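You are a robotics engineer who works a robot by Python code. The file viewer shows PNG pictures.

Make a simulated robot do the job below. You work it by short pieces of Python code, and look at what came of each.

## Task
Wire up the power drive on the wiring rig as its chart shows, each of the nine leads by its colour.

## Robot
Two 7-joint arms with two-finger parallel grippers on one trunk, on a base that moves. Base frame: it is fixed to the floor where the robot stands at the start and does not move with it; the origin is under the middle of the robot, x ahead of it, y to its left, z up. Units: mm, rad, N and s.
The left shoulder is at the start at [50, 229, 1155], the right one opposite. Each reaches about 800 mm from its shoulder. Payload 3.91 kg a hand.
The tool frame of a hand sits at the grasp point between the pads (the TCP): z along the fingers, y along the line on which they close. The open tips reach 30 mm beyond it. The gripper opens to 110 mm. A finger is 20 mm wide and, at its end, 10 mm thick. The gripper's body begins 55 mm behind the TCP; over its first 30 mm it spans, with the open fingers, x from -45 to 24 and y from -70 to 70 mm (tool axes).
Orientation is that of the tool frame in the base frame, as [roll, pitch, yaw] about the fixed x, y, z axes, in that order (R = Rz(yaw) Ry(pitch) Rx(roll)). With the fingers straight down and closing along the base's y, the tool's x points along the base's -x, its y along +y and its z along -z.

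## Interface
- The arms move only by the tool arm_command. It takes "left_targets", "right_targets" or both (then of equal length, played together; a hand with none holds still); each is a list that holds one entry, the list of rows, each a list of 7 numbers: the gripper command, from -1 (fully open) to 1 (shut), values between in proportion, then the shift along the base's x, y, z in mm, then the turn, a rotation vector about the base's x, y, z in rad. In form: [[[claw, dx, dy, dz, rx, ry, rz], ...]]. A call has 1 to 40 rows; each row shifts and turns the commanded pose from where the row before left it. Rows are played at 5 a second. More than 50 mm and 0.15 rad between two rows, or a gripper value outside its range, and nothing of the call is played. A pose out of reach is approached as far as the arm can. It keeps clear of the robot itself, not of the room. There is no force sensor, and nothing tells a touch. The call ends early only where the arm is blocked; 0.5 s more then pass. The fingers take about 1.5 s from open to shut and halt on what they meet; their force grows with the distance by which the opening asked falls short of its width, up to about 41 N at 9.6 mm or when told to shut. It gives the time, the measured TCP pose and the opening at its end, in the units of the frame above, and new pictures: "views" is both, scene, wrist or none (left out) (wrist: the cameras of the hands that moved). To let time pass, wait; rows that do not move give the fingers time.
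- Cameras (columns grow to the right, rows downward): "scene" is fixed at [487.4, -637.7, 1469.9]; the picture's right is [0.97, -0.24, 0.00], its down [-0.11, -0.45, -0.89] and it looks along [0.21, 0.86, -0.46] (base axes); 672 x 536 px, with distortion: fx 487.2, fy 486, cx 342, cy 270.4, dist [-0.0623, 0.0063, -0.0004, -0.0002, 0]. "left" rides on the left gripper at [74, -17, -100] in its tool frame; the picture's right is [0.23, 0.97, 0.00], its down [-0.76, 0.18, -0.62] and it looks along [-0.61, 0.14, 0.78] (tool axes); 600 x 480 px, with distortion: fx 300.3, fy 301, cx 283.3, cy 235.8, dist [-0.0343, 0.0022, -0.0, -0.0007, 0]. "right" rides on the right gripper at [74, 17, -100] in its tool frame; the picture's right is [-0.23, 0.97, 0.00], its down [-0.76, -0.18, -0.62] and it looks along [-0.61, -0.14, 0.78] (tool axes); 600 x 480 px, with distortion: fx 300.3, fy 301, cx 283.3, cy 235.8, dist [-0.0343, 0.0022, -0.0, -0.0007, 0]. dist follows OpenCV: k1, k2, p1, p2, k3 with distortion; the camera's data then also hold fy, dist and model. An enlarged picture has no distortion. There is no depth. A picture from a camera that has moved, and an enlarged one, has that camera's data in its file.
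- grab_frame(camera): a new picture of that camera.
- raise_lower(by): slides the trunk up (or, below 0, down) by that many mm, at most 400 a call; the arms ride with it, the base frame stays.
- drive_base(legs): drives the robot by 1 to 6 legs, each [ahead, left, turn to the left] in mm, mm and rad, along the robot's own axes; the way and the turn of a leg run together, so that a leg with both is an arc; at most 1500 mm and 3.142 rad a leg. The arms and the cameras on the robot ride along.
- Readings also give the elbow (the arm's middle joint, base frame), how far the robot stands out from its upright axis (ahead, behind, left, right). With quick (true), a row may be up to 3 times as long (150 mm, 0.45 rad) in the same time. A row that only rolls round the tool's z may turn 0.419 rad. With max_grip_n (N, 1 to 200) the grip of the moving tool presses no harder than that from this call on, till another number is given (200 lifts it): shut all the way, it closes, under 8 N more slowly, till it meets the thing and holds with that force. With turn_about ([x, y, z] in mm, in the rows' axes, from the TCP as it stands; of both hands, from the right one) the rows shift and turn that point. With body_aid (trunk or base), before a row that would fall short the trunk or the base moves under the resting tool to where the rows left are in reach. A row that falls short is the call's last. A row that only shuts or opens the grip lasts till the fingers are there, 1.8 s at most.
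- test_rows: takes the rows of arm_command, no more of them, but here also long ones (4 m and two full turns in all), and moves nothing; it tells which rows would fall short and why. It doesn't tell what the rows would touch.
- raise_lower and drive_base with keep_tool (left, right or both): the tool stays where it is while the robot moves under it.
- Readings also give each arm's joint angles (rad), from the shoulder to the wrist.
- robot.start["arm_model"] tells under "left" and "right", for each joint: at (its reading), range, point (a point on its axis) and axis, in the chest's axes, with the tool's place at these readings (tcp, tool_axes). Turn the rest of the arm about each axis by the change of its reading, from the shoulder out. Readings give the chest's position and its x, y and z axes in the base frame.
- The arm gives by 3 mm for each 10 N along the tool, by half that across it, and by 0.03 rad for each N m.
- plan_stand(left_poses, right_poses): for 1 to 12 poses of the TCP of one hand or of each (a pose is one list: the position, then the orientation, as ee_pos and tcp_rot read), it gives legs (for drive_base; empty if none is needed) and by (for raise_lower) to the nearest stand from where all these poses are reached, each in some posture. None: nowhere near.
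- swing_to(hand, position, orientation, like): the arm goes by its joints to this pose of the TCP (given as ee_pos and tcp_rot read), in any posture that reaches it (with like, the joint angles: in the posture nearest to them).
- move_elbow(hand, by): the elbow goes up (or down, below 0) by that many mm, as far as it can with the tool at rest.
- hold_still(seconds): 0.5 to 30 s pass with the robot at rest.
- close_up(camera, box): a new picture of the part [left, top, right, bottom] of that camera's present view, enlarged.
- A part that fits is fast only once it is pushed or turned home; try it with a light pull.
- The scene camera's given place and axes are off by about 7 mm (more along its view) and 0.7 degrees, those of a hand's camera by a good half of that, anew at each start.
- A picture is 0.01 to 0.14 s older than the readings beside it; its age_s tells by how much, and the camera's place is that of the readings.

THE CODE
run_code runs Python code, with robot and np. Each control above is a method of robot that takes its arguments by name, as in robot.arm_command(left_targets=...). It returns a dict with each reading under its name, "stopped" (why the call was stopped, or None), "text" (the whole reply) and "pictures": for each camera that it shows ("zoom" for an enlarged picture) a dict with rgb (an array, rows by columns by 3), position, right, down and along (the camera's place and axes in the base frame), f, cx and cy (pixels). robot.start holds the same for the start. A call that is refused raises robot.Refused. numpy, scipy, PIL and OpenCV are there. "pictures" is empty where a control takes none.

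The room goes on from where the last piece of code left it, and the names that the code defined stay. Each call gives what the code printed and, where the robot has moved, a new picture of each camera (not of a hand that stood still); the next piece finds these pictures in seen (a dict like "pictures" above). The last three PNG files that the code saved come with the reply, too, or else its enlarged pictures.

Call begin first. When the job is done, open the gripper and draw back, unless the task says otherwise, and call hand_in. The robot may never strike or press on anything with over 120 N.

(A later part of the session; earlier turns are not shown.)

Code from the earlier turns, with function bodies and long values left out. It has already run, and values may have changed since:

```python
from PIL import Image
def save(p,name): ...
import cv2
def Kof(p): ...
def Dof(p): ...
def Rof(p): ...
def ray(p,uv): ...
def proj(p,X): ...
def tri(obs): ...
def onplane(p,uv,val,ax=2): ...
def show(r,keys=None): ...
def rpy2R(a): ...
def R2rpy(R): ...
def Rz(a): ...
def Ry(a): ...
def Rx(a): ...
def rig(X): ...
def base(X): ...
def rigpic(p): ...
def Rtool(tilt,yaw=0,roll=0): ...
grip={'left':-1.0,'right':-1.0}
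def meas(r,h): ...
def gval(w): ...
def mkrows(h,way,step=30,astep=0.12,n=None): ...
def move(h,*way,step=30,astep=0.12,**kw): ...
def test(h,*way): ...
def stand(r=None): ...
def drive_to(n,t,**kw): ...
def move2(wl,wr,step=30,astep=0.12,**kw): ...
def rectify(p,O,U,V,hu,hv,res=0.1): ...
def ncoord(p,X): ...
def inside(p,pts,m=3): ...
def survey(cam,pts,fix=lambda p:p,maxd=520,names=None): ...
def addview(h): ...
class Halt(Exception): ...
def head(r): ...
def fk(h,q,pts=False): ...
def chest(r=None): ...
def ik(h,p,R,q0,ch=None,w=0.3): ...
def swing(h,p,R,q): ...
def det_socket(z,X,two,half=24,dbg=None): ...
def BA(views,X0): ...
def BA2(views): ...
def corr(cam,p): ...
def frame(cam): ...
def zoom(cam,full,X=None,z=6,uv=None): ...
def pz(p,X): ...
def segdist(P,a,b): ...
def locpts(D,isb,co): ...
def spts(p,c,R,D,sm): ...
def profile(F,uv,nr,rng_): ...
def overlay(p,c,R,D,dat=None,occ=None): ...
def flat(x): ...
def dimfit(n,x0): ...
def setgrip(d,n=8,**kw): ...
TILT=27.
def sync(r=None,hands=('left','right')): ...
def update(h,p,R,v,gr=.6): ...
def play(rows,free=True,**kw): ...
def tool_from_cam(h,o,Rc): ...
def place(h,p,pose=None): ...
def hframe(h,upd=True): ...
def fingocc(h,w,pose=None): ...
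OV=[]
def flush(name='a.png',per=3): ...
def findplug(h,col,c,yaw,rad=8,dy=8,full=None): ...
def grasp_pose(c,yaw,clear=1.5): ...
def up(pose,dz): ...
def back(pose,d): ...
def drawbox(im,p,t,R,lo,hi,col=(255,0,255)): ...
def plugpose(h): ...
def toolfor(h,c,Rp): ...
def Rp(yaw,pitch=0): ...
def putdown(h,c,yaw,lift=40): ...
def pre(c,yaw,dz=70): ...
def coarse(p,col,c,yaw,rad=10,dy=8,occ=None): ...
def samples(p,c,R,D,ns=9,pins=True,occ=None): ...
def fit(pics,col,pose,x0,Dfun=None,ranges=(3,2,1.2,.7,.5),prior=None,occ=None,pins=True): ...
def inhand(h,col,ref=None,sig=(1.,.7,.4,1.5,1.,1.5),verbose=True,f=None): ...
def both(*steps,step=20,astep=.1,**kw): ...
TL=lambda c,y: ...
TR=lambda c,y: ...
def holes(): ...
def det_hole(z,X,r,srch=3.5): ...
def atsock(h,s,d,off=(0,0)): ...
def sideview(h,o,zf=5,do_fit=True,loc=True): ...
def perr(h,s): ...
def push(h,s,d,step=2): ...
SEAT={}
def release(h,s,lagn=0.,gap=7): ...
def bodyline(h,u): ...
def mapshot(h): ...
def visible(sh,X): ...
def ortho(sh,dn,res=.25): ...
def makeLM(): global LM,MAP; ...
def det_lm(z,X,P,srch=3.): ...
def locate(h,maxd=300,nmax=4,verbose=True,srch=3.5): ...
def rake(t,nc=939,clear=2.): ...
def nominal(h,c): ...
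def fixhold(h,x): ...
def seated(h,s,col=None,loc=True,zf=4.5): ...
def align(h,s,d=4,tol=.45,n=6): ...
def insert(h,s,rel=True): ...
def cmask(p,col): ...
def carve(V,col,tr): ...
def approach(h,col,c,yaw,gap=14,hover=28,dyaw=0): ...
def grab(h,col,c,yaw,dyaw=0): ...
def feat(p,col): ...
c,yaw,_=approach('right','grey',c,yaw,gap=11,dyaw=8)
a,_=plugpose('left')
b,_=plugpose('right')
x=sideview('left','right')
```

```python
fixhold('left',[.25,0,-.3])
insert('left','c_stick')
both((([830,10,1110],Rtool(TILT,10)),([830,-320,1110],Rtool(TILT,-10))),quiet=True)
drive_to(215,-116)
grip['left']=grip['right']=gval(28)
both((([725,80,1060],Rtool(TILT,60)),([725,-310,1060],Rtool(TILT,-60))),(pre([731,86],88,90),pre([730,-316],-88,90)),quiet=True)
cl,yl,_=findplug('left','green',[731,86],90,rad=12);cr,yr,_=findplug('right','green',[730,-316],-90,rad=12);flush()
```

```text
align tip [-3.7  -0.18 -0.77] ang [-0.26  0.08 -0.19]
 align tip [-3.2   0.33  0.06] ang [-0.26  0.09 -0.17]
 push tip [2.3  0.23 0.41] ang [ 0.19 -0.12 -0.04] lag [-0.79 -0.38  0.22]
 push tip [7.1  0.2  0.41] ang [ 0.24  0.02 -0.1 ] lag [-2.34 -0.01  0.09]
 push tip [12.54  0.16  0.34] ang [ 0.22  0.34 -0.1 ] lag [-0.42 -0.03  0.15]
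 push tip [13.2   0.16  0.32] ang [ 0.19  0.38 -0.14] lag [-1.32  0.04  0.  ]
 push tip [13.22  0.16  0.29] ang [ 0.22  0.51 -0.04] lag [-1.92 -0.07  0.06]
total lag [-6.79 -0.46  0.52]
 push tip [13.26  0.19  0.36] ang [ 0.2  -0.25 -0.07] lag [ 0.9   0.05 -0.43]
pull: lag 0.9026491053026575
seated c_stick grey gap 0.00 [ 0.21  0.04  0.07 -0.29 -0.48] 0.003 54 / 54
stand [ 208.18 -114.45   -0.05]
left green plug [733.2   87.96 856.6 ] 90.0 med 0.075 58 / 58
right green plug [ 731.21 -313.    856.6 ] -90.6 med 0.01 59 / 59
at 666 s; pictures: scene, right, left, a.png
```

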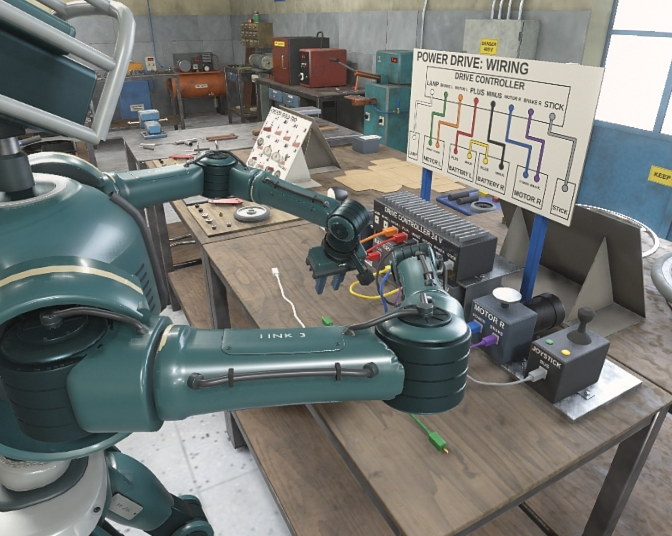

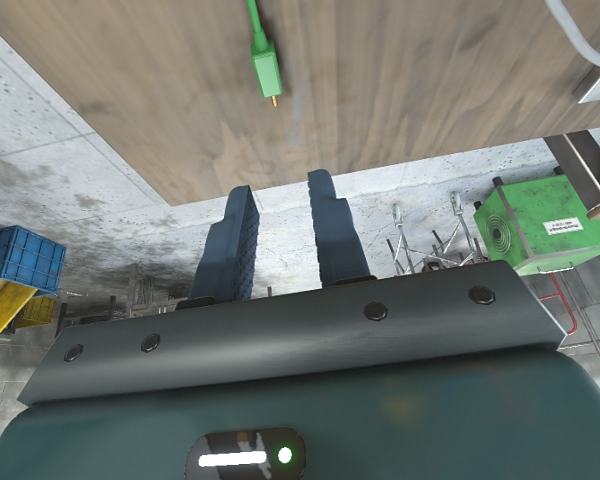

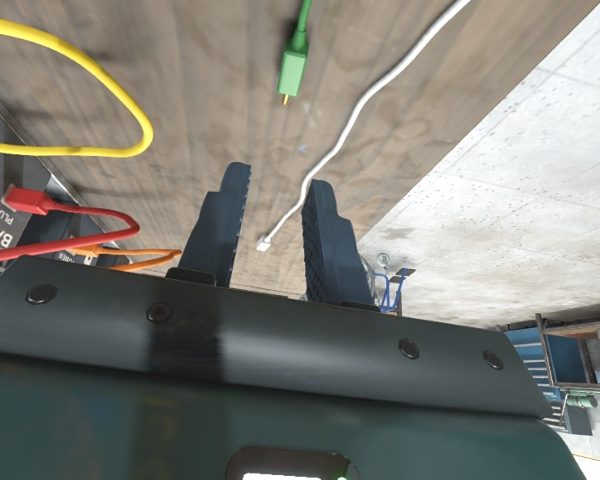

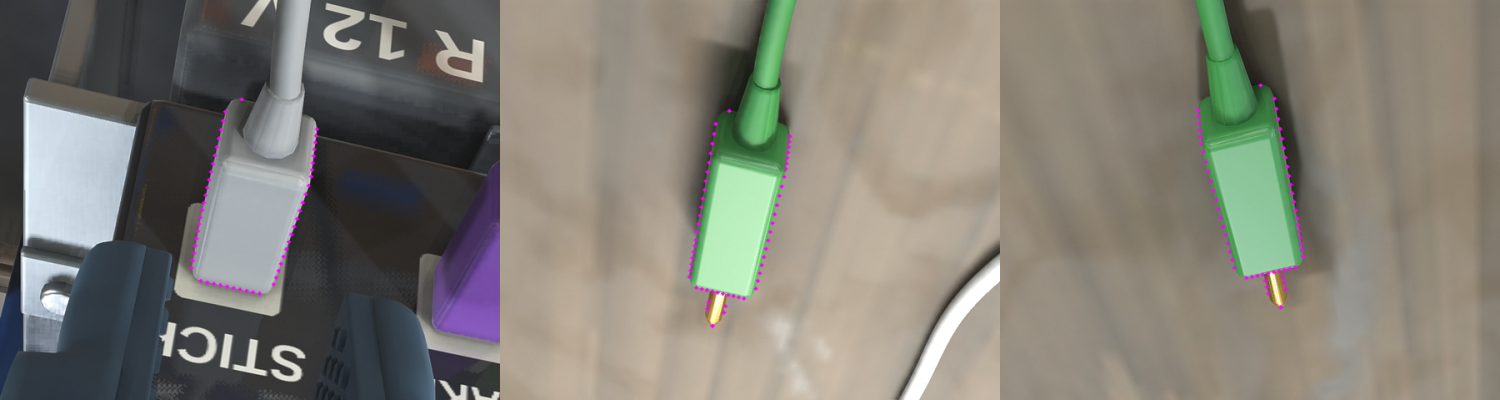

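```python
cl,yl,_=approach('left','green',cl,yl,dyaw=-3);cr,yr,_=approach('right','green',cr,yr,dyaw=3);OV.clear()
grab('left','green',cl,yl,dyaw=-3);grab('right','green',cr,yr,dyaw=3);OV.clear()
a,_=plugpose('left');b,_=plugpose('right')
both((TL(a+[-8,-2,20],87),TR(b+[-8,2,20],-87)),(TL(a+[-20,-8,120],82),TR(b+[-20,8,120],-82)),(TL([710,35,1040],45),TR([710,-262,1060],-45)),(TL([715,-10,1050],0),TR([715,-220,1100],0)),quiet=True)
drive_to(215,305);drive_to(286,305);print(plugpose('left')[0],plugpose('right')[0])
both((TL([870,408,990],0),TR([860,217,1075],6)),(TL([880,406,935],0),TR([880,222,1050],12)),(atsock('left','mL_brake',25),None),step=15)
locate('left');locate('right');inhand('left','green',sig=(1.5,.3,1,.6,.5,.5));x=sideview('left','right');flush()
```

```text
left green plug [734.32  89.38 856.6 ] 89.9 med 0.005 54 / 54
right green plug [ 730.87 -312.45  856.6 ] -90.8 med 0.009 54 / 54
left green plug [733.46  88.28 856.6 ] 90.0 med 0.058 53 / 54
left green plug [733.53  86.4  856.6 ] 90.1 med 0.136 57 / 57
before closing, in tool [ 3.34 -0.22 27.57]
width 12.7
left green in hand [ 2.8   0.07 28.32] ang [ 0.33 -0.1   0.57] change [ 0.82 -0.04 -0.42  0.03 -0.1   0.07] med 0.033 23 / 23
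right green plug [ 731.44 -311.31  856.6 ] -90.7 med 0.004 54 / 54
right green plug [ 731.31 -311.49  856.6 ] -90.9 med 0.061 56 / 56
before closing, in tool [ 1.01  0.   28.87]
width 12.8
right green in hand [ 1.03  0.35 29.02] ang [ 0.14 -0.24  0.47] change [ 0.05  0.15 -0.14 -0.36 -0.24  0.32] med 0.019 24 / 24
stand [218.99 304.75   0.23]
stand [288.09 304.28   0.  ]
[ 786.65  410.53 1049.61] [ 786.78  200.26 1100.61]
left at [900.19 405.96 938.5 ] err [-0.12  0.01  0.57] aerr [ 0.04 -0.2   0.12] w 12.7
right at [ 867.36  217.16 1076.4 ] err [-0.8  -2.13  0.03] aerr [ 0.25 -0.12 -0.17] w 12.7
left located by 8 corr [ 0.46  0.49 -0.51  0.87  0.3   0.13] sd [0.18 0.18 0.19] res med/max 0.1 0.2
right located by 39 corr [ 0.02 -0.15 -0.41  1.01  0.27 -0.97] sd [0.23 0.15 0.19] res med/max 0.1 0.4
left green in hand [ 2.49  0.1  29.03] ang [ 0.29 -0.19  0.59] change [ 0.6   0.02 -0.49 -0.04 -0.09  0.02] med 0.053 22 / 22
side view correction [-0.17  0.18  0.05] 0.016 15 / 17
at 691 s; pictures: scene, right, left, a.png
```

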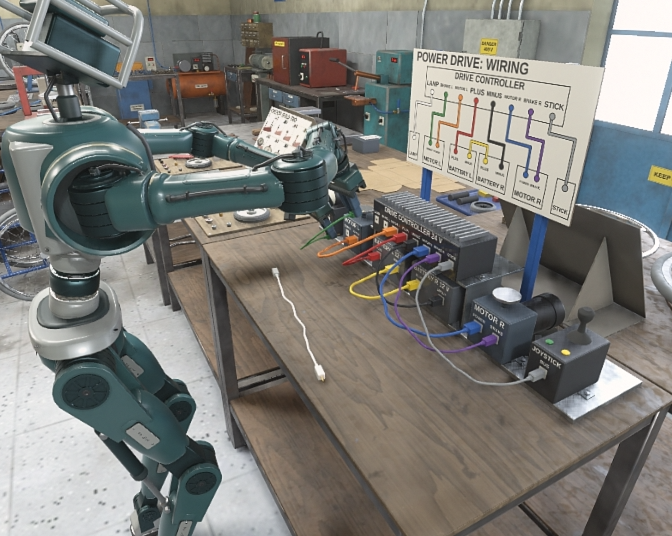

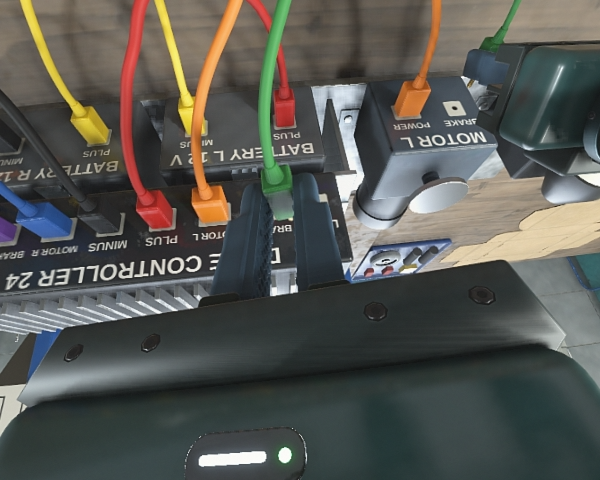

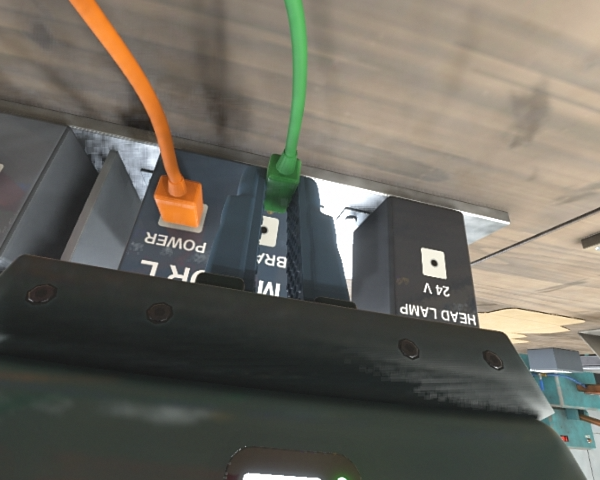

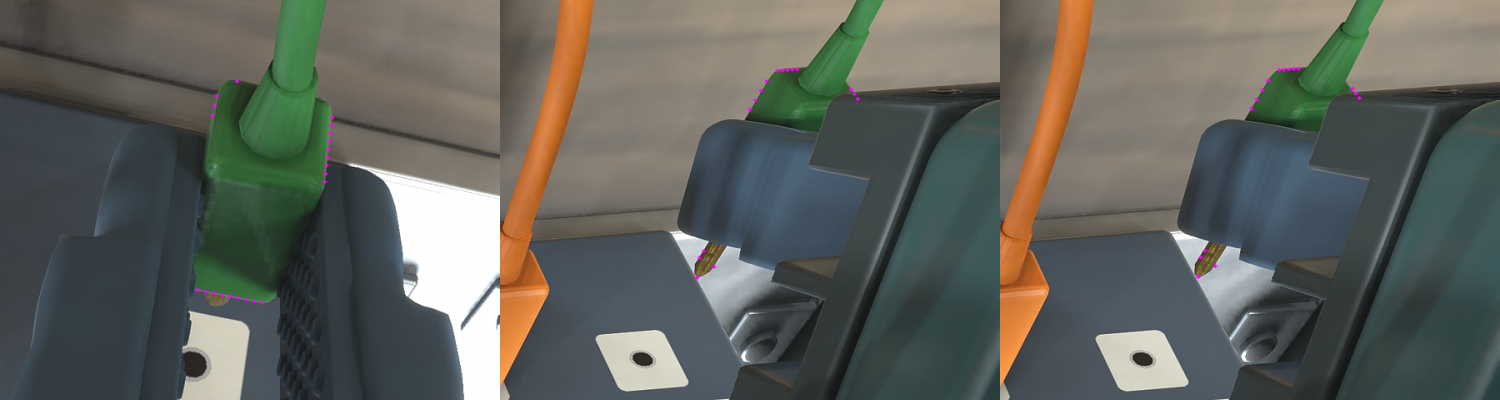

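```python
insert('left','mL_brake')
move('left',([900,430,1000],Rtool(TILT,0)),([890,405,1040],Rtool(TILT,-32)),step=15,quiet=True)
move('right',TR([890,212,1030],0),atsock('right','c_brakeL',25),step=15)
locate('left');locate('right');inhand('right','green',sig=(1.5,.3,1,.6,.5,.5));x=sideview('right','left');flush(per=4)
```

```text
align tip [-3.91 -0.58 -0.1 ] ang [ 0.18  0.19 -0.  ]
 push tip [ 2.49  0.36 -0.05] ang [0.2  0.24 0.07] lag [-0.49  0.88  0.08]
 push tip [ 8.2   0.32 -0.06] ang [0.31 0.43 0.14] lag [-1.21 -0.14  0.13]
 push tip [12.78  0.3  -0.11] ang [0.32 0.66 0.16] lag [-1.31 -0.03  0.1 ]
 push tip [13.86  0.31 -0.16] ang [0.35 0.75 0.22] lag [-0.88 -0.05  0.01]
 push tip [13.88  0.31 -0.18] ang [0.36 0.83 0.26] lag [-1.94 -0.04  0.04]
total lag [-5.83  0.62  0.36]
 push tip [13.78  0.3  -0.1 ] ang [0.31 0.21 0.23] lag [ 0.8   0.04 -0.35]
pull: lag 0.8022873115612583
seated mL_brake green gap -0.19 [ 0.12 -0.05 -0.18  0.25 -0.32] 0.008 54 / 54
right at [ 895.41  211.76 1032.3 ] err [-3.07  1.18 -1.48] aerr [-0.14  0.29  0.24] w 12.7
left located by 33 corr [ 0.34  0.34 -0.56  1.71 -1.07  0.32] sd [0.12 0.13 0.12] res med/max 0.1 0.8
right located by 46 corr [-1.07  1.24 -0.25 -0.76  1.01  1.08] sd [0.08 0.07 0.08] res med/max 0.1 0.3
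right green in hand [ 0.77  0.26 29.52] ang [ 0.15 -0.31  0.23] change [ 0.46 -0.09 -0.33  0.01 -0.07 -0.24] med 0.051 20 / 20
side view correction [-0.21 -0.21  0.02] 0.09 25 / 26
at 705 s; pictures: scene, right, left, a.png
```

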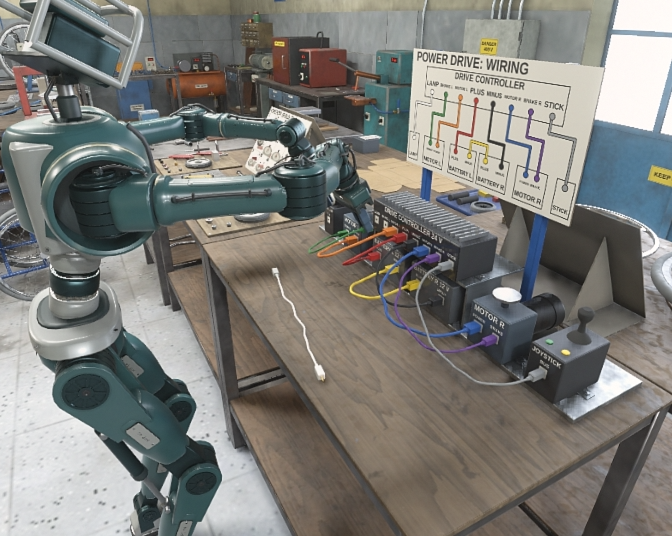

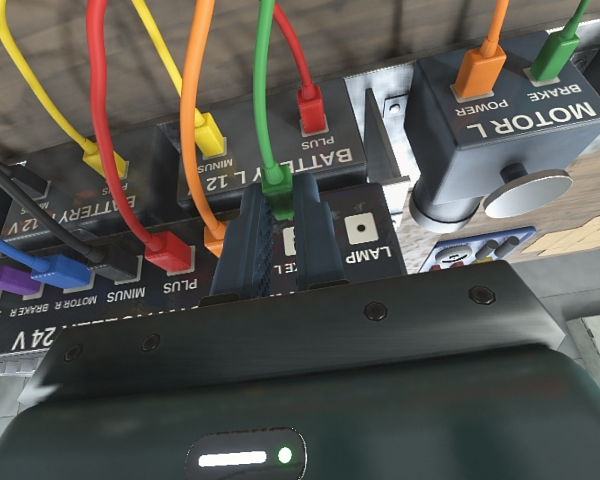

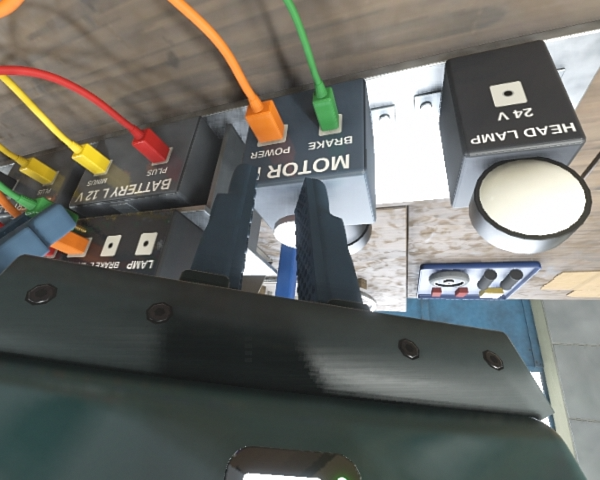

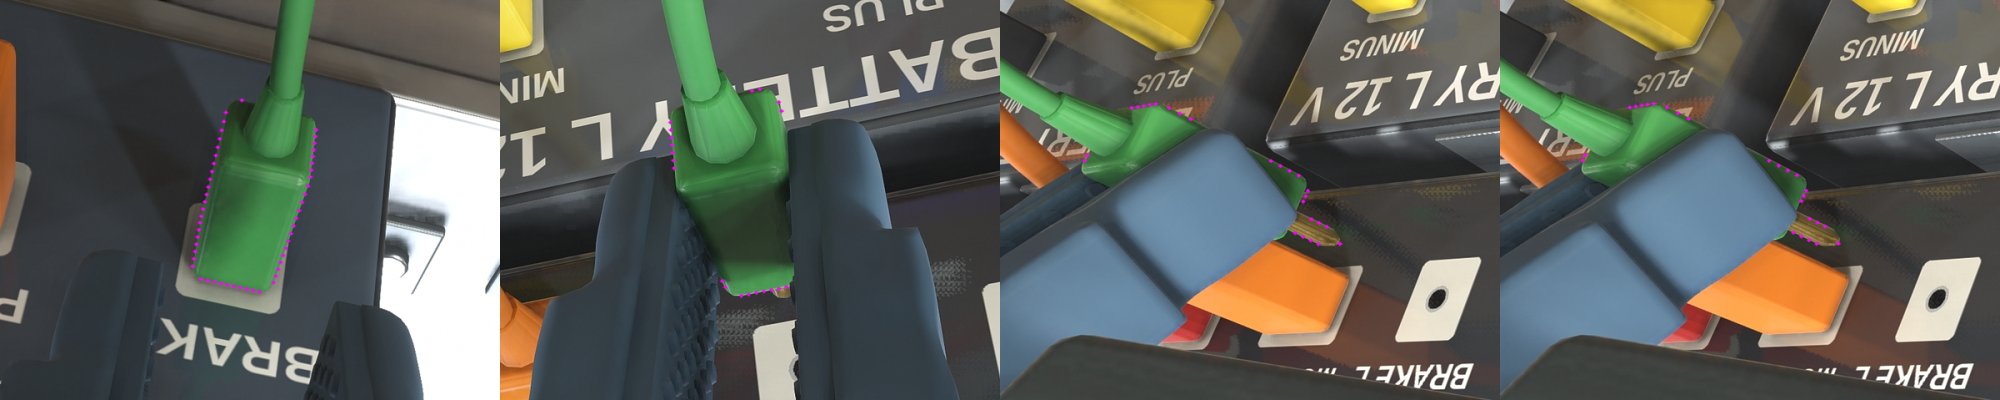

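```python
fixhold('right',[-.2,-.1,.1])
insert('right','c_brakeL')
both((([830,470,1110],Rtool(TILT,10)),([830,150,1110],Rtool(TILT,-10))),quiet=True)
drive_to(170,165)
grip['left']=grip['right']=gval(28)
both((([715,360,1060],Rtool(TILT,50)),([650,-50,1060],Rtool(TILT,-60))),(pre([721,368],79,90),pre([640,-68],-96,90)),quiet=True)
cl,yl,_=findplug('left','white',[721,368],79,rad=12);cr,yr,_=findplug('right','white',[640,-68],-101,rad=12);flush()
```

```text
align tip [-3.53 -0.63  0.87] ang [ 0.03 -0.19 -0.03]
 align tip [-3.13  0.43  0.42] ang [-0.   -0.1  -0.02]
 push tip [2.91 0.13 0.28] ang [-0.   -0.11 -0.06] lag [-0.09 -0.27 -0.15]
 push tip [7.65 0.13 0.32] ang [0.02 0.13 0.02] lag [-1.74 -0.07  0.21]
 push tip [9.53 0.13 0.28] ang [-0.11  0.64 -0.15] lag [-3.88  0.19  0.32]
 push tip [12.55  0.13  0.27] ang [-0.1   0.52 -0.05] lag [ 0.96 -0.09 -0.09]
 push tip [13.44  0.12  0.24] ang [-0.08  0.56  0.06] lag [-1.09 -0.09 -0.01]
 push tip [13.44  0.13  0.23] ang [-0.12  0.75  0.01] lag [-1.41  0.05  0.12]
total lag [-7.25 -0.27  0.4 ]
 push tip [13.52  0.1   0.3 ] ang [ 0.03 -0.07  0.  ] lag [ 0.9  -0.08 -0.5 ]
pull: lag 0.9013659916270171
seated c_brakeL green gap -0.08 [ 0.06 -0.01  0.44  0.21 -0.37] 0.013 54 / 54
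stand [165.79 161.93   0.29]
left white plug [720.36 370.86 856.6 ] 79.6 med 0.002 58 / 59
right white plug [638.91 -62.87 856.6 ] -100.7 med 0.005 59 / 59
at 724 s; pictures: scene, right, left, a.png
```

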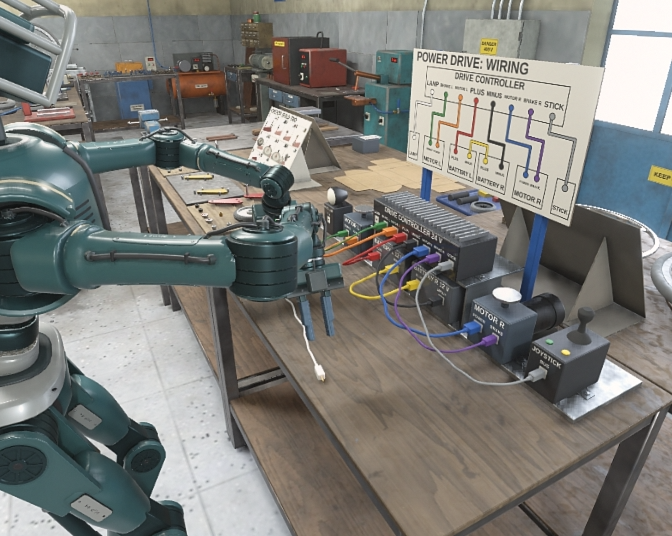

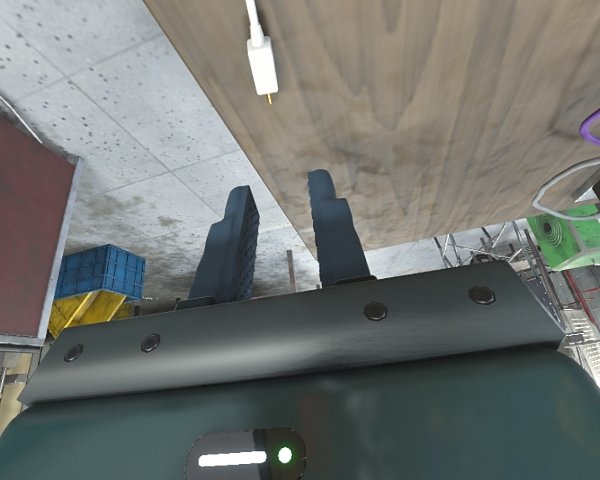

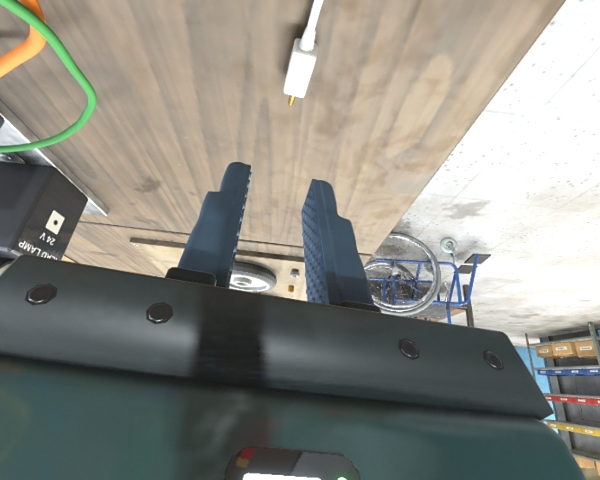

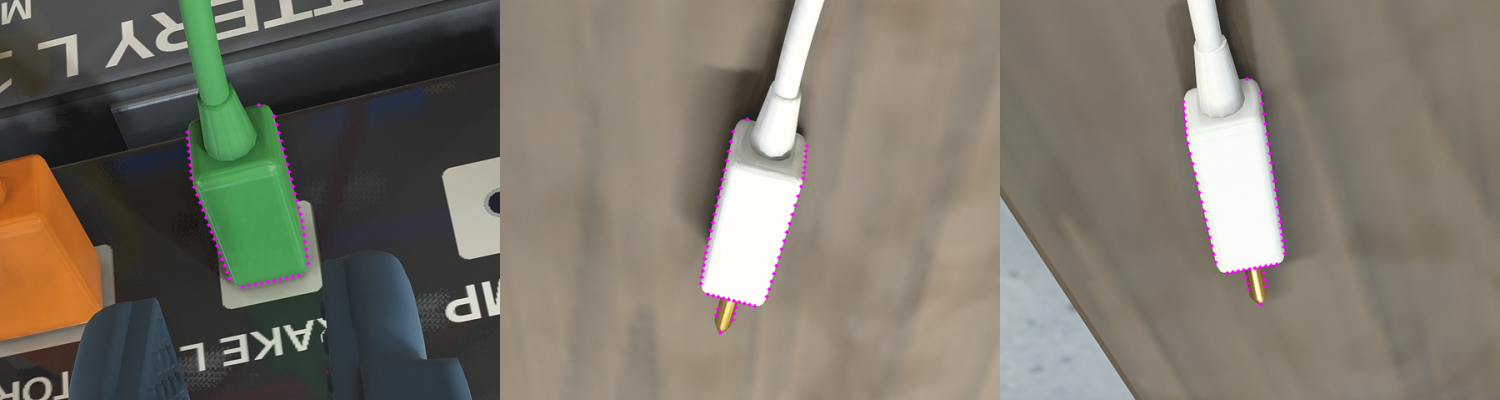

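```python
cl,yl,_=approach('left','white',cl,yl);cr,yr,_=approach('right','white',cr,yr,dyaw=4);OV.clear()
grab('left','white',cl,yl);grab('right','white',cr,yr,dyaw=4);OV.clear()
a,_=plugpose('left');b,_=plugpose('right')
both((TL(a+[-4,-2,20],80),TR(b+[0,2,20],-96)),(TL(a+[-20,-8,120],75),TR(b+[10,10,120],-88)),(TL([680,325,1040],42),TR([660,-5,1060],-48)),(TL([675,295,1050],0),TR([675,25,1100],0)),quiet=True)
drive_to(200,395);drive_to(286,395);print(plugpose('left')[0],plugpose('right')[0])
both((TL([865,526,990],0),TR([850,270,1080],10)),(TL([880,526,935],0),TR([875,297,1045],20)),(atsock('left','lamp',25),None),step=15)
locate('left');locate('right');inhand('left','white',sig=(1.5,.3,1,.6,.5,.5));x=sideview('left','right');flush()
```

```text
left white plug [721.26 371.44 856.6 ] 79.4 med 0.004 53 / 54
right white plug [639.19 -61.99 856.6 ] -101.1 med 0.071 54 / 54
left white plug [720.55 371.39 856.6 ] 79.5 med 0.008 54 / 55
left white plug [720.93 372.88 856.6 ] 79.4 med 0.009 56 / 57
before closing, in tool [-0.27 -0.4  29.26]
width 12.8
left white in hand [ 0.57  0.17 28.6 ] ang [ 0.33 -0.21  0.44] change [-1.05  0.08  0.21  0.03 -0.21 -0.06] med 0.013 20 / 21
right white plug [639.7  -63.05 856.6 ] -100.6 med 0.023 55 / 55
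right white plug [639.4  -63.64 856.6 ] -100.5 med 0.017 56 / 56
before closing, in tool [ 0.77 -0.31 28.78]
width 12.9
right white in hand [ 0.33  0.1  29.09] ang [0.37 0.04 0.2 ] change [ 0.53 -0.11 -0.07 -0.13  0.04  0.05] med 0.022 18 / 19
stand [206.63 389.79  -0.46]
stand [280.21 396.81  -0.17]
[ 791.23  525.46 1049.06] [ 790.85  257.44 1101.12]
left at [898.9  525.61 937.8 ] err [ 0.66 -0.23  0.61] aerr [-0.11 -0.2  -0.03] w 12.8
right at [ 863.35  291.59 1070.1 ] err [ 0.54 -1.1  -0.96] aerr [0.11 0.1  0.  ] w 12.9
left located by 5 corr [ 0.65  0.45  0.18  0.73 -0.14  0.51] sd [0.34 0.23 0.25] res med/max 0.1 0.1
right located by 43 corr [ 0.2  -0.44 -0.42  0.28 -0.55 -1.16] sd [0.17 0.14 0.15] res med/max 0.1 0.4
left white in hand [ 0.79 -0.04 28.36] ang [ 0.41 -0.42  0.2 ] change [-0.31 -0.21  0.11  0.08 -0.21 -0.24] med 0.015 22 / 22
side view correction [ 0.35  0.25 -0.26] 0.163 22 / 27
at 748 s; pictures: scene, right, left, a.png
```

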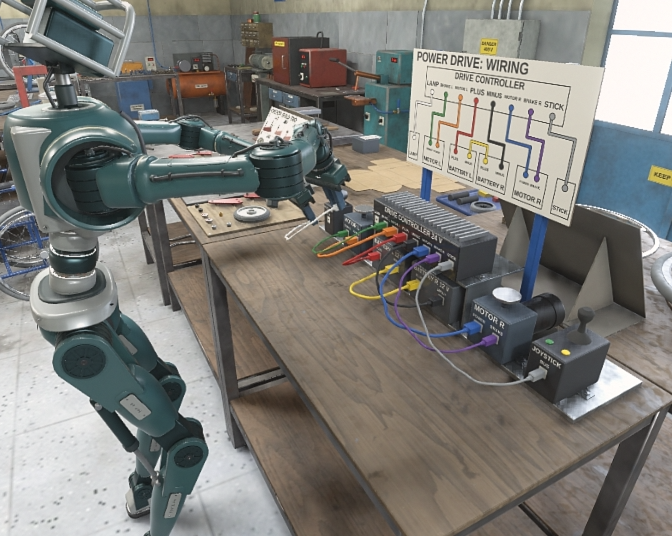

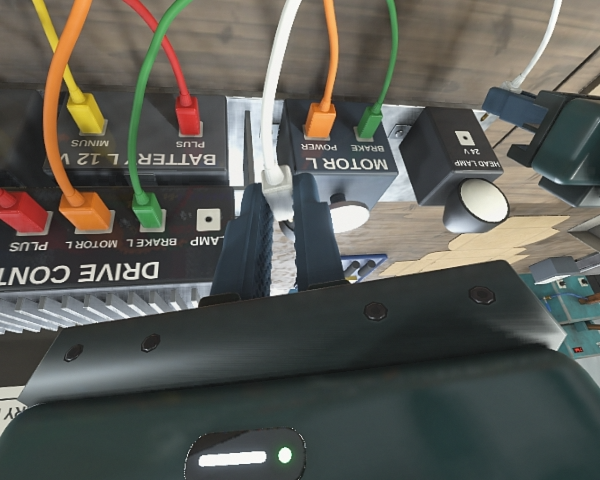

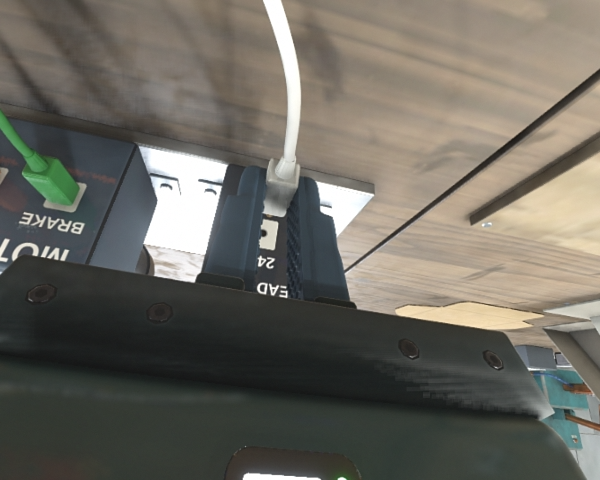

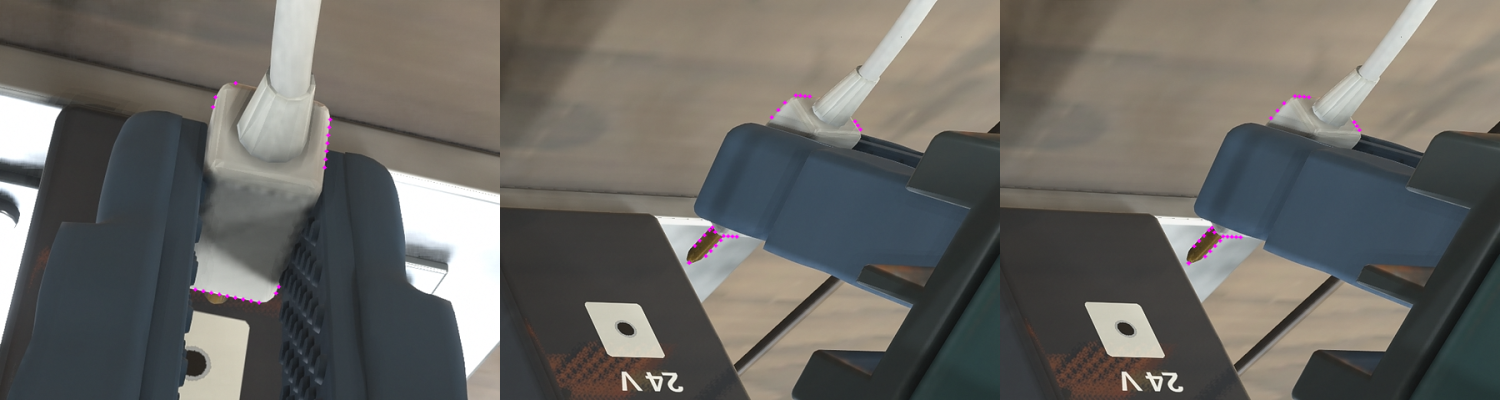

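```python
fixhold('left',[.25,.1,-.2])
e=align('left','lamp',tol=.6);locate('left');locate('right');x=sideview('left','right',zf=6);print(perr('left','lamp')[0]+x);flush()
```

```text
align tip [-4.89 -0.2  -0.  ] ang [ 0.26  0.01 -0.21]
left located by 7 corr [ 0.11  0.04  0.04  0.93 -0.12  0.06] sd [0.25 0.15 0.18] res med/max 0.3 2.0
right located by 44 corr [-0.06  0.04 -0.05 -0.05 -0.62 -0.61] sd [0.17 0.14 0.15] res med/max 0.1 1.2
side view correction [-0.    0.15 -0.16] 0.078 20 / 20
[-4.85 -0.03 -0.16]
at 749 s; pictures: scene, left, a.png
```

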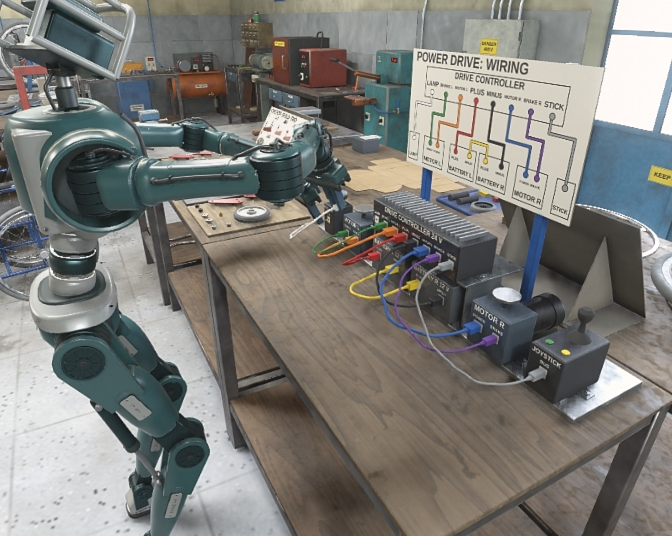

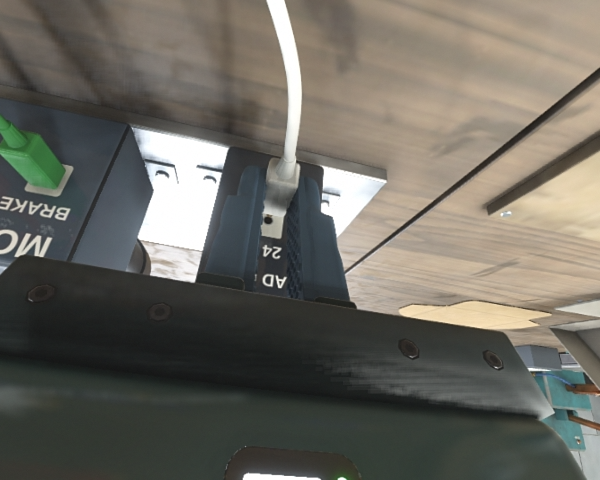

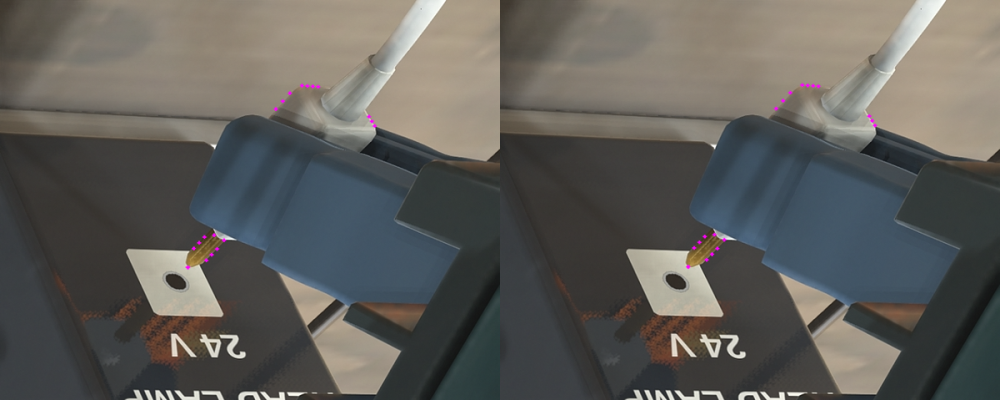

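```python
insert('left','lamp')
move('left',([895,532,1030],Rtool(TILT,0)),([885,452,1055],Rtool(TILT,-34)),step=15,quiet=True)
move('right',TR([885,257,1030],0),atsock('right','c_lamp',25),step=15)
locate('left');locate('right');inhand('right','white',sig=(1.5,.3,1,.6,.5,.5));x=sideview('right','left');flush(per=4)
```

```text
align tip [-4.77 -0.33 -0.06] ang [-0.18  0.18  0.21]
 push tip [ 2.11  0.11 -0.84] ang [-0.19  0.29  0.26] lag [-0.84  0.41 -0.71]
 push tip [8.08 0.01 0.25] ang [-0.11  0.4   0.33] lag [-1.37 -0.18  1.16]
 push tip [13.07  0.04  0.23] ang [-0.05  0.59  0.32] lag [-0.92  0.01  0.12]
left located by 3 corr [ 0.42  0.18 -0.43 -0.1   0.13  0.67] sd [0.28 0.13 0.15] res med/max 0.2 0.2
 push tip [13.46  0.05  0.21] ang [-0.03  0.71  0.32] lag [-1.56  0.01  0.06]
total lag [-4.69  0.25  0.64]
 push tip [13.32  0.07  0.22] ang [-0.23  0.42  0.28] lag [ 0.93  0.13 -0.19]
pull: lag 0.929954535325237
seated lamp white gap -0.16 [-0.05  0.01 -0.76 -0.11  0.13] 0.004 54 / 54
right at [ 896.13  253.38 1033.1 ] err [-1.56  0.49 -0.36] aerr [-0.37 -0.    0.15] w 12.9
left located by 22 corr [-0.2   0.81 -0.22  1.53  0.07 -0.12] sd [0.32 0.3  0.23] res med/max 0.1 0.3
right located by 43 corr [-0.18  0.21  0.05 -1.52 -0.14 -0.92] sd [0.09 0.1  0.1 ] res med/max 0.1 0.3
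right white in hand [ 0.41  0.18 28.97] ang [ 0.29 -0.05  0.24] change [-0.13  0.08  0.07 -0.08 -0.09  0.04] med 0.009 18 / 19
side view correction [-0.1  -0.14 -0.24] 0.088 25 / 26
at 762 s; pictures: scene, right, left, a.png
```

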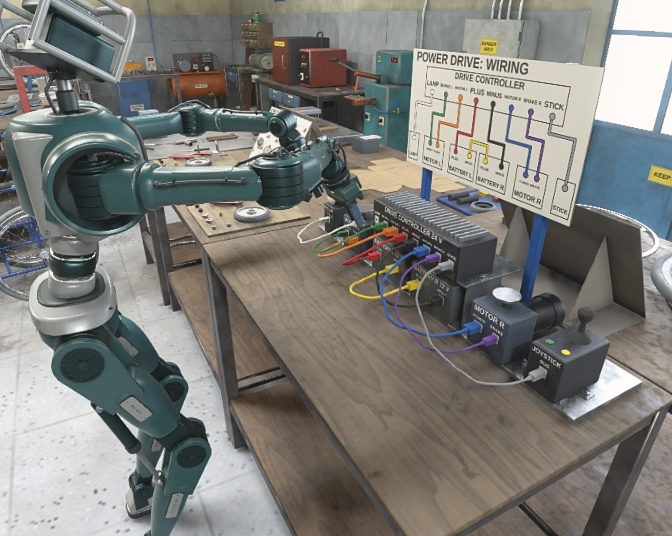

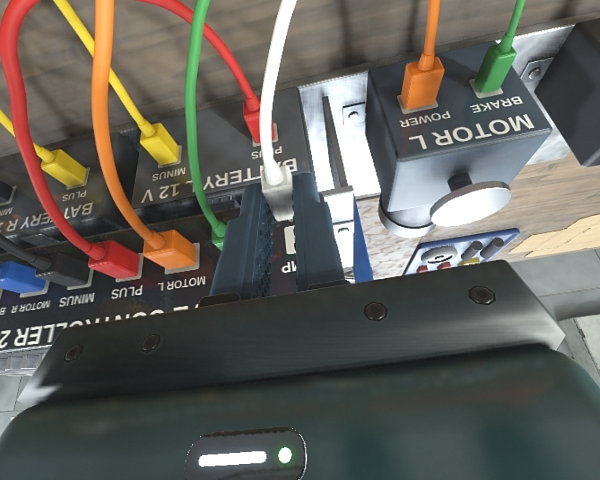

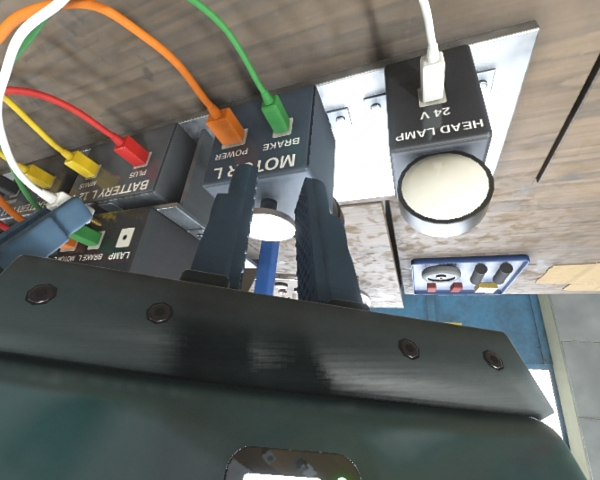

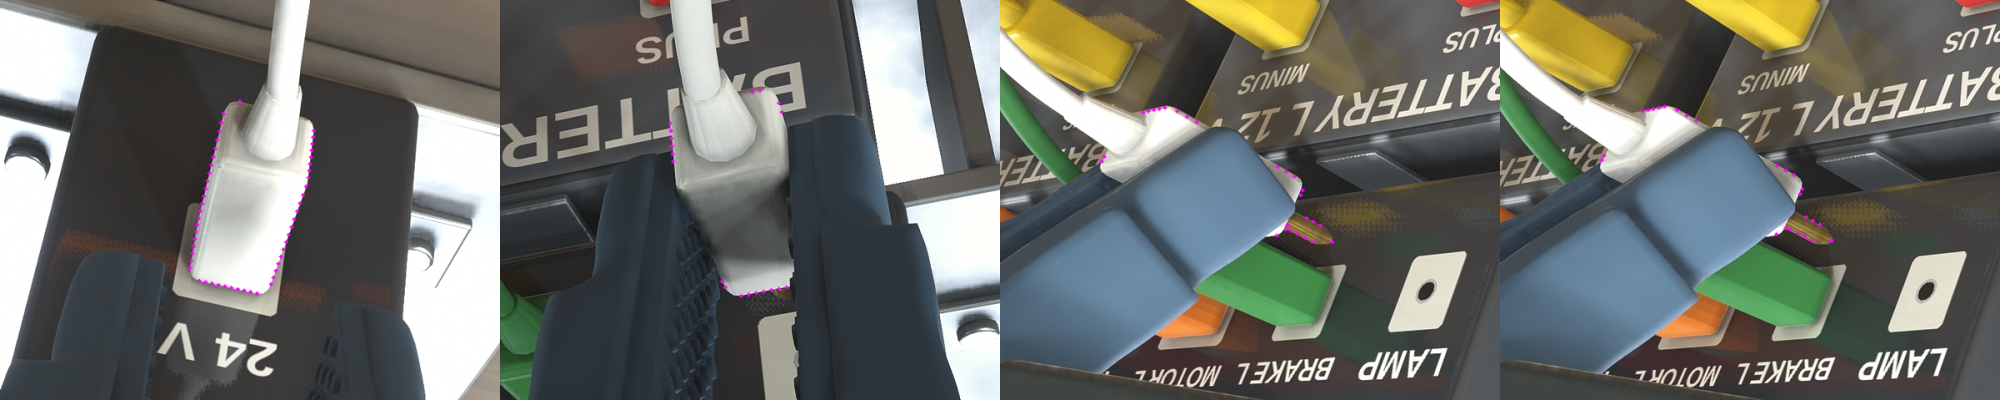

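```python
fixhold('right',[0,-.1,-.15])
insert('right','c_lamp');flush()
grip['left']=grip['right']=-1.
both((([880,470,1110],Rtool(TILT,0)),([890,240,1110],Rtool(TILT,0))),quiet=True)
print(len(SEAT),SEAT)
```

```text
align tip [-4.38 -0.12  0.17] ang [ 0.27  0.18 -0.01]
 push tip [ 3.11  0.07 -0.12] ang [ 0.17  0.4  -0.08] lag [ 0.22  0.3  -0.13]
 push tip [ 7.72  0.05 -0.12] ang [0.22 0.62 0.08] lag [-1.68 -0.16  0.15]
 push tip [11.94  0.05 -0.15] ang [0.22 0.93 0.13] lag [-1.63 -0.04  0.19]
 push tip [13.84  0.05 -0.18] ang [0.17 0.91 0.09] lag [-0.12  0.05 -0.05]
 push tip [13.84  0.04 -0.18] ang [0.13 1.01 0.08] lag [-1.95  0.02  0.07]
total lag [-5.16  0.17  0.25]
 push tip [13.89  0.02 -0.12] ang [0.23 0.36 0.02] lag [ 0.95 -0.03 -0.4 ]
pull: lag 0.9498302452730059
seated c_lamp white gap -0.10 [ 0.11 -0.03 -0.27 -0.05 -0.32] 0.005 53 / 53
18 {'bL_minus': 'yellow', 'bR_plus': 'yellow', 'bR_minus': 'black', 'c_minus': 'black', 'bL_plus': 'red', 'c_plus': 'red', 'mL_power': 'orange', 'c_motorL': 'orange', 'mR_power': 'blue', 'c_motorR': 'blue', 'mR_brake': 'purple', 'c_brakeR': 'purple', 'joy': 'grey', 'c_stick': 'grey', 'mL_brake': 'green', 'c_brakeL': 'green', 'lamp': 'white', 'c_lamp': 'white'}
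at 774 s; pictures: scene, right, left, a.png
```

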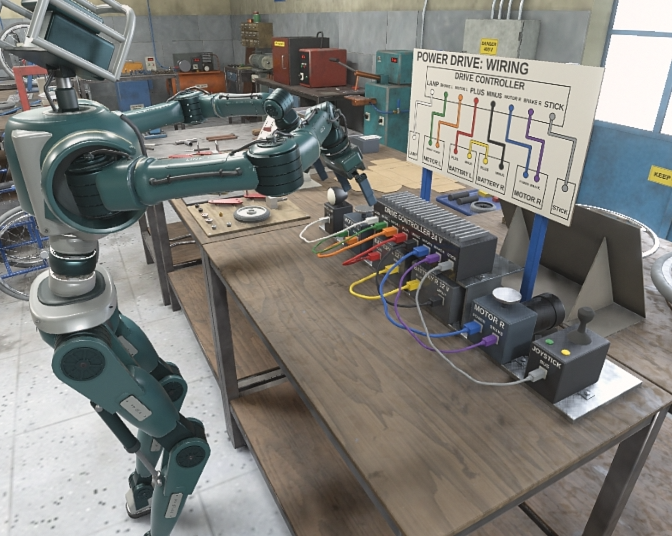

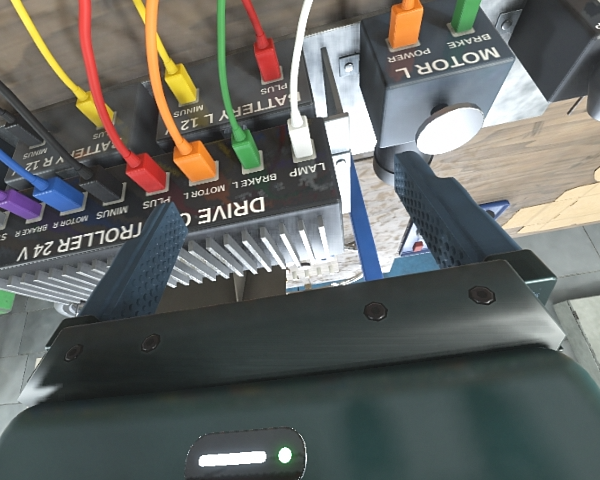

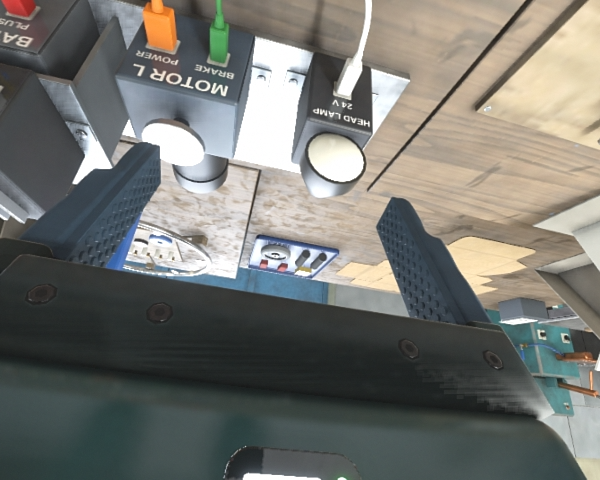

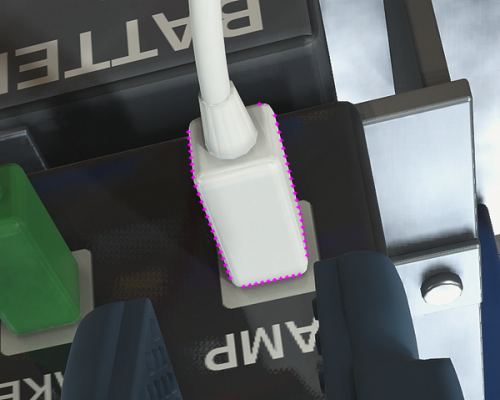

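```python
robot.hold_still(seconds=5)
def check(h,ss):
    locate(h,verbose=False,maxd=380,nmax=5)
    for s in ss: seated(h,s,loc=False,zf=6)
both((([880,470,1100],Rtool(18,0)),([890,200,1120],Rtool(15,0))),quiet=True)
check('left',['lamp','mL_brake']);check('right',['c_lamp','c_brakeL','c_motorL','c_plus','bL_plus','bL_minus'])
both((([860,520,1120],Rtool(20,0)),([860,250,1120],Rtool(20,0))),quiet=True)
drive_to(280,10)
both((([880,345,1100],Rtool(18,0)),([890,20,1120],Rtool(15,0))),quiet=True)
check('left',['mL_power']);check('right',['c_minus','c_motorR','c_brakeR','c_stick','bR_plus','bR_minus'])
move('right',([875,-235,1100],Rtool(18,0)),quiet=True)
check('right',['mR_power','mR_brake','joy'])
ims=[cv2.resize(i,(300,240),interpolation=cv2.INTER_AREA)[::-1,::-1] for i in OV];OV.clear()
Image.fromarray(np.vstack([np.hstack(ims[i:i+6]) for i in(0,6,12)])).save('a.png')
```

```text
seated lamp white gap -0.06 [ 0.02 -0.06 -0.38  0.44  0.63] 0.007 52 / 52
seated mL_brake green gap 0.07 [ 0.05 -0.08 -0.12  0.68 -0.87] 0.016 53 / 53
seated c_lamp white gap 0.08 [ 0.11 -0.03  0.18  0.11  0.07] 0.004 52 / 52
seated c_brakeL green gap -0.06 [ 0.16 -0.01  0.62  0.1  -0.29] 0.006 51 / 51
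seated c_motorL orange gap 0.26 [ 0.16  0.16  1.42 -0.47  0.3 ] 0.07 62 / 62
seated c_plus red gap 0.12 [-0.05 -0.11  0.22  0.79 -0.64] 0.008 63 / 63
seated bL_plus red gap 0.04 [-0.1  -0.07 -0.7   0.16  0.48] 0.017 58 / 58
seated bL_minus yellow gap 0.15 [ 0.22 -0.05  0.51  0.33 -0.63] 0.008 50 / 58
stand [289.29  11.94   0.35]
seated mL_power orange gap 0.23 [ 0.02  0.07 -1.83 -0.14 -0.62] 0.012 61 / 61
seated c_minus black gap -0.09 [ 0.28 -0.06  0.37  0.52 -0.39] 0.059 57 / 63
seated c_motorR blue gap 0.20 [-0.14  0.2   0.05  0.44 -0.26] 0.069 62 / 62
seated c_brakeR purple gap 0.10 [ 0.1  -0.02  0.56  0.16 -0.58] 0.017 52 / 52
seated c_stick grey gap 0.06 [ 0.14 -0.02  0.29  0.15 -0.69] 0.009 51 / 51
seated bR_plus yellow gap 0.17 [ 0.05 -0.04 -1.3   0.19 -0.09] 0.008 59 / 59
seated bR_minus black gap -0.04 [-0.09 -0.02 -6.59  0.07 -0.63] 0.065 40 / 58
seated mR_power blue gap -0.02 [ 0.24  0.   -0.67  0.49  0.16] 0.01 62 / 62
seated mR_brake purple gap 0.01 [ 0.08 -0.01 -1.07  0.2   0.11] 0.005 51 / 51
seated joy grey gap -0.05 [ 0.09 -0.06 -0.31  0.52 -0.77] 0.007 51 / 51
at 791 s; pictures: scene, right, left, a.png
```

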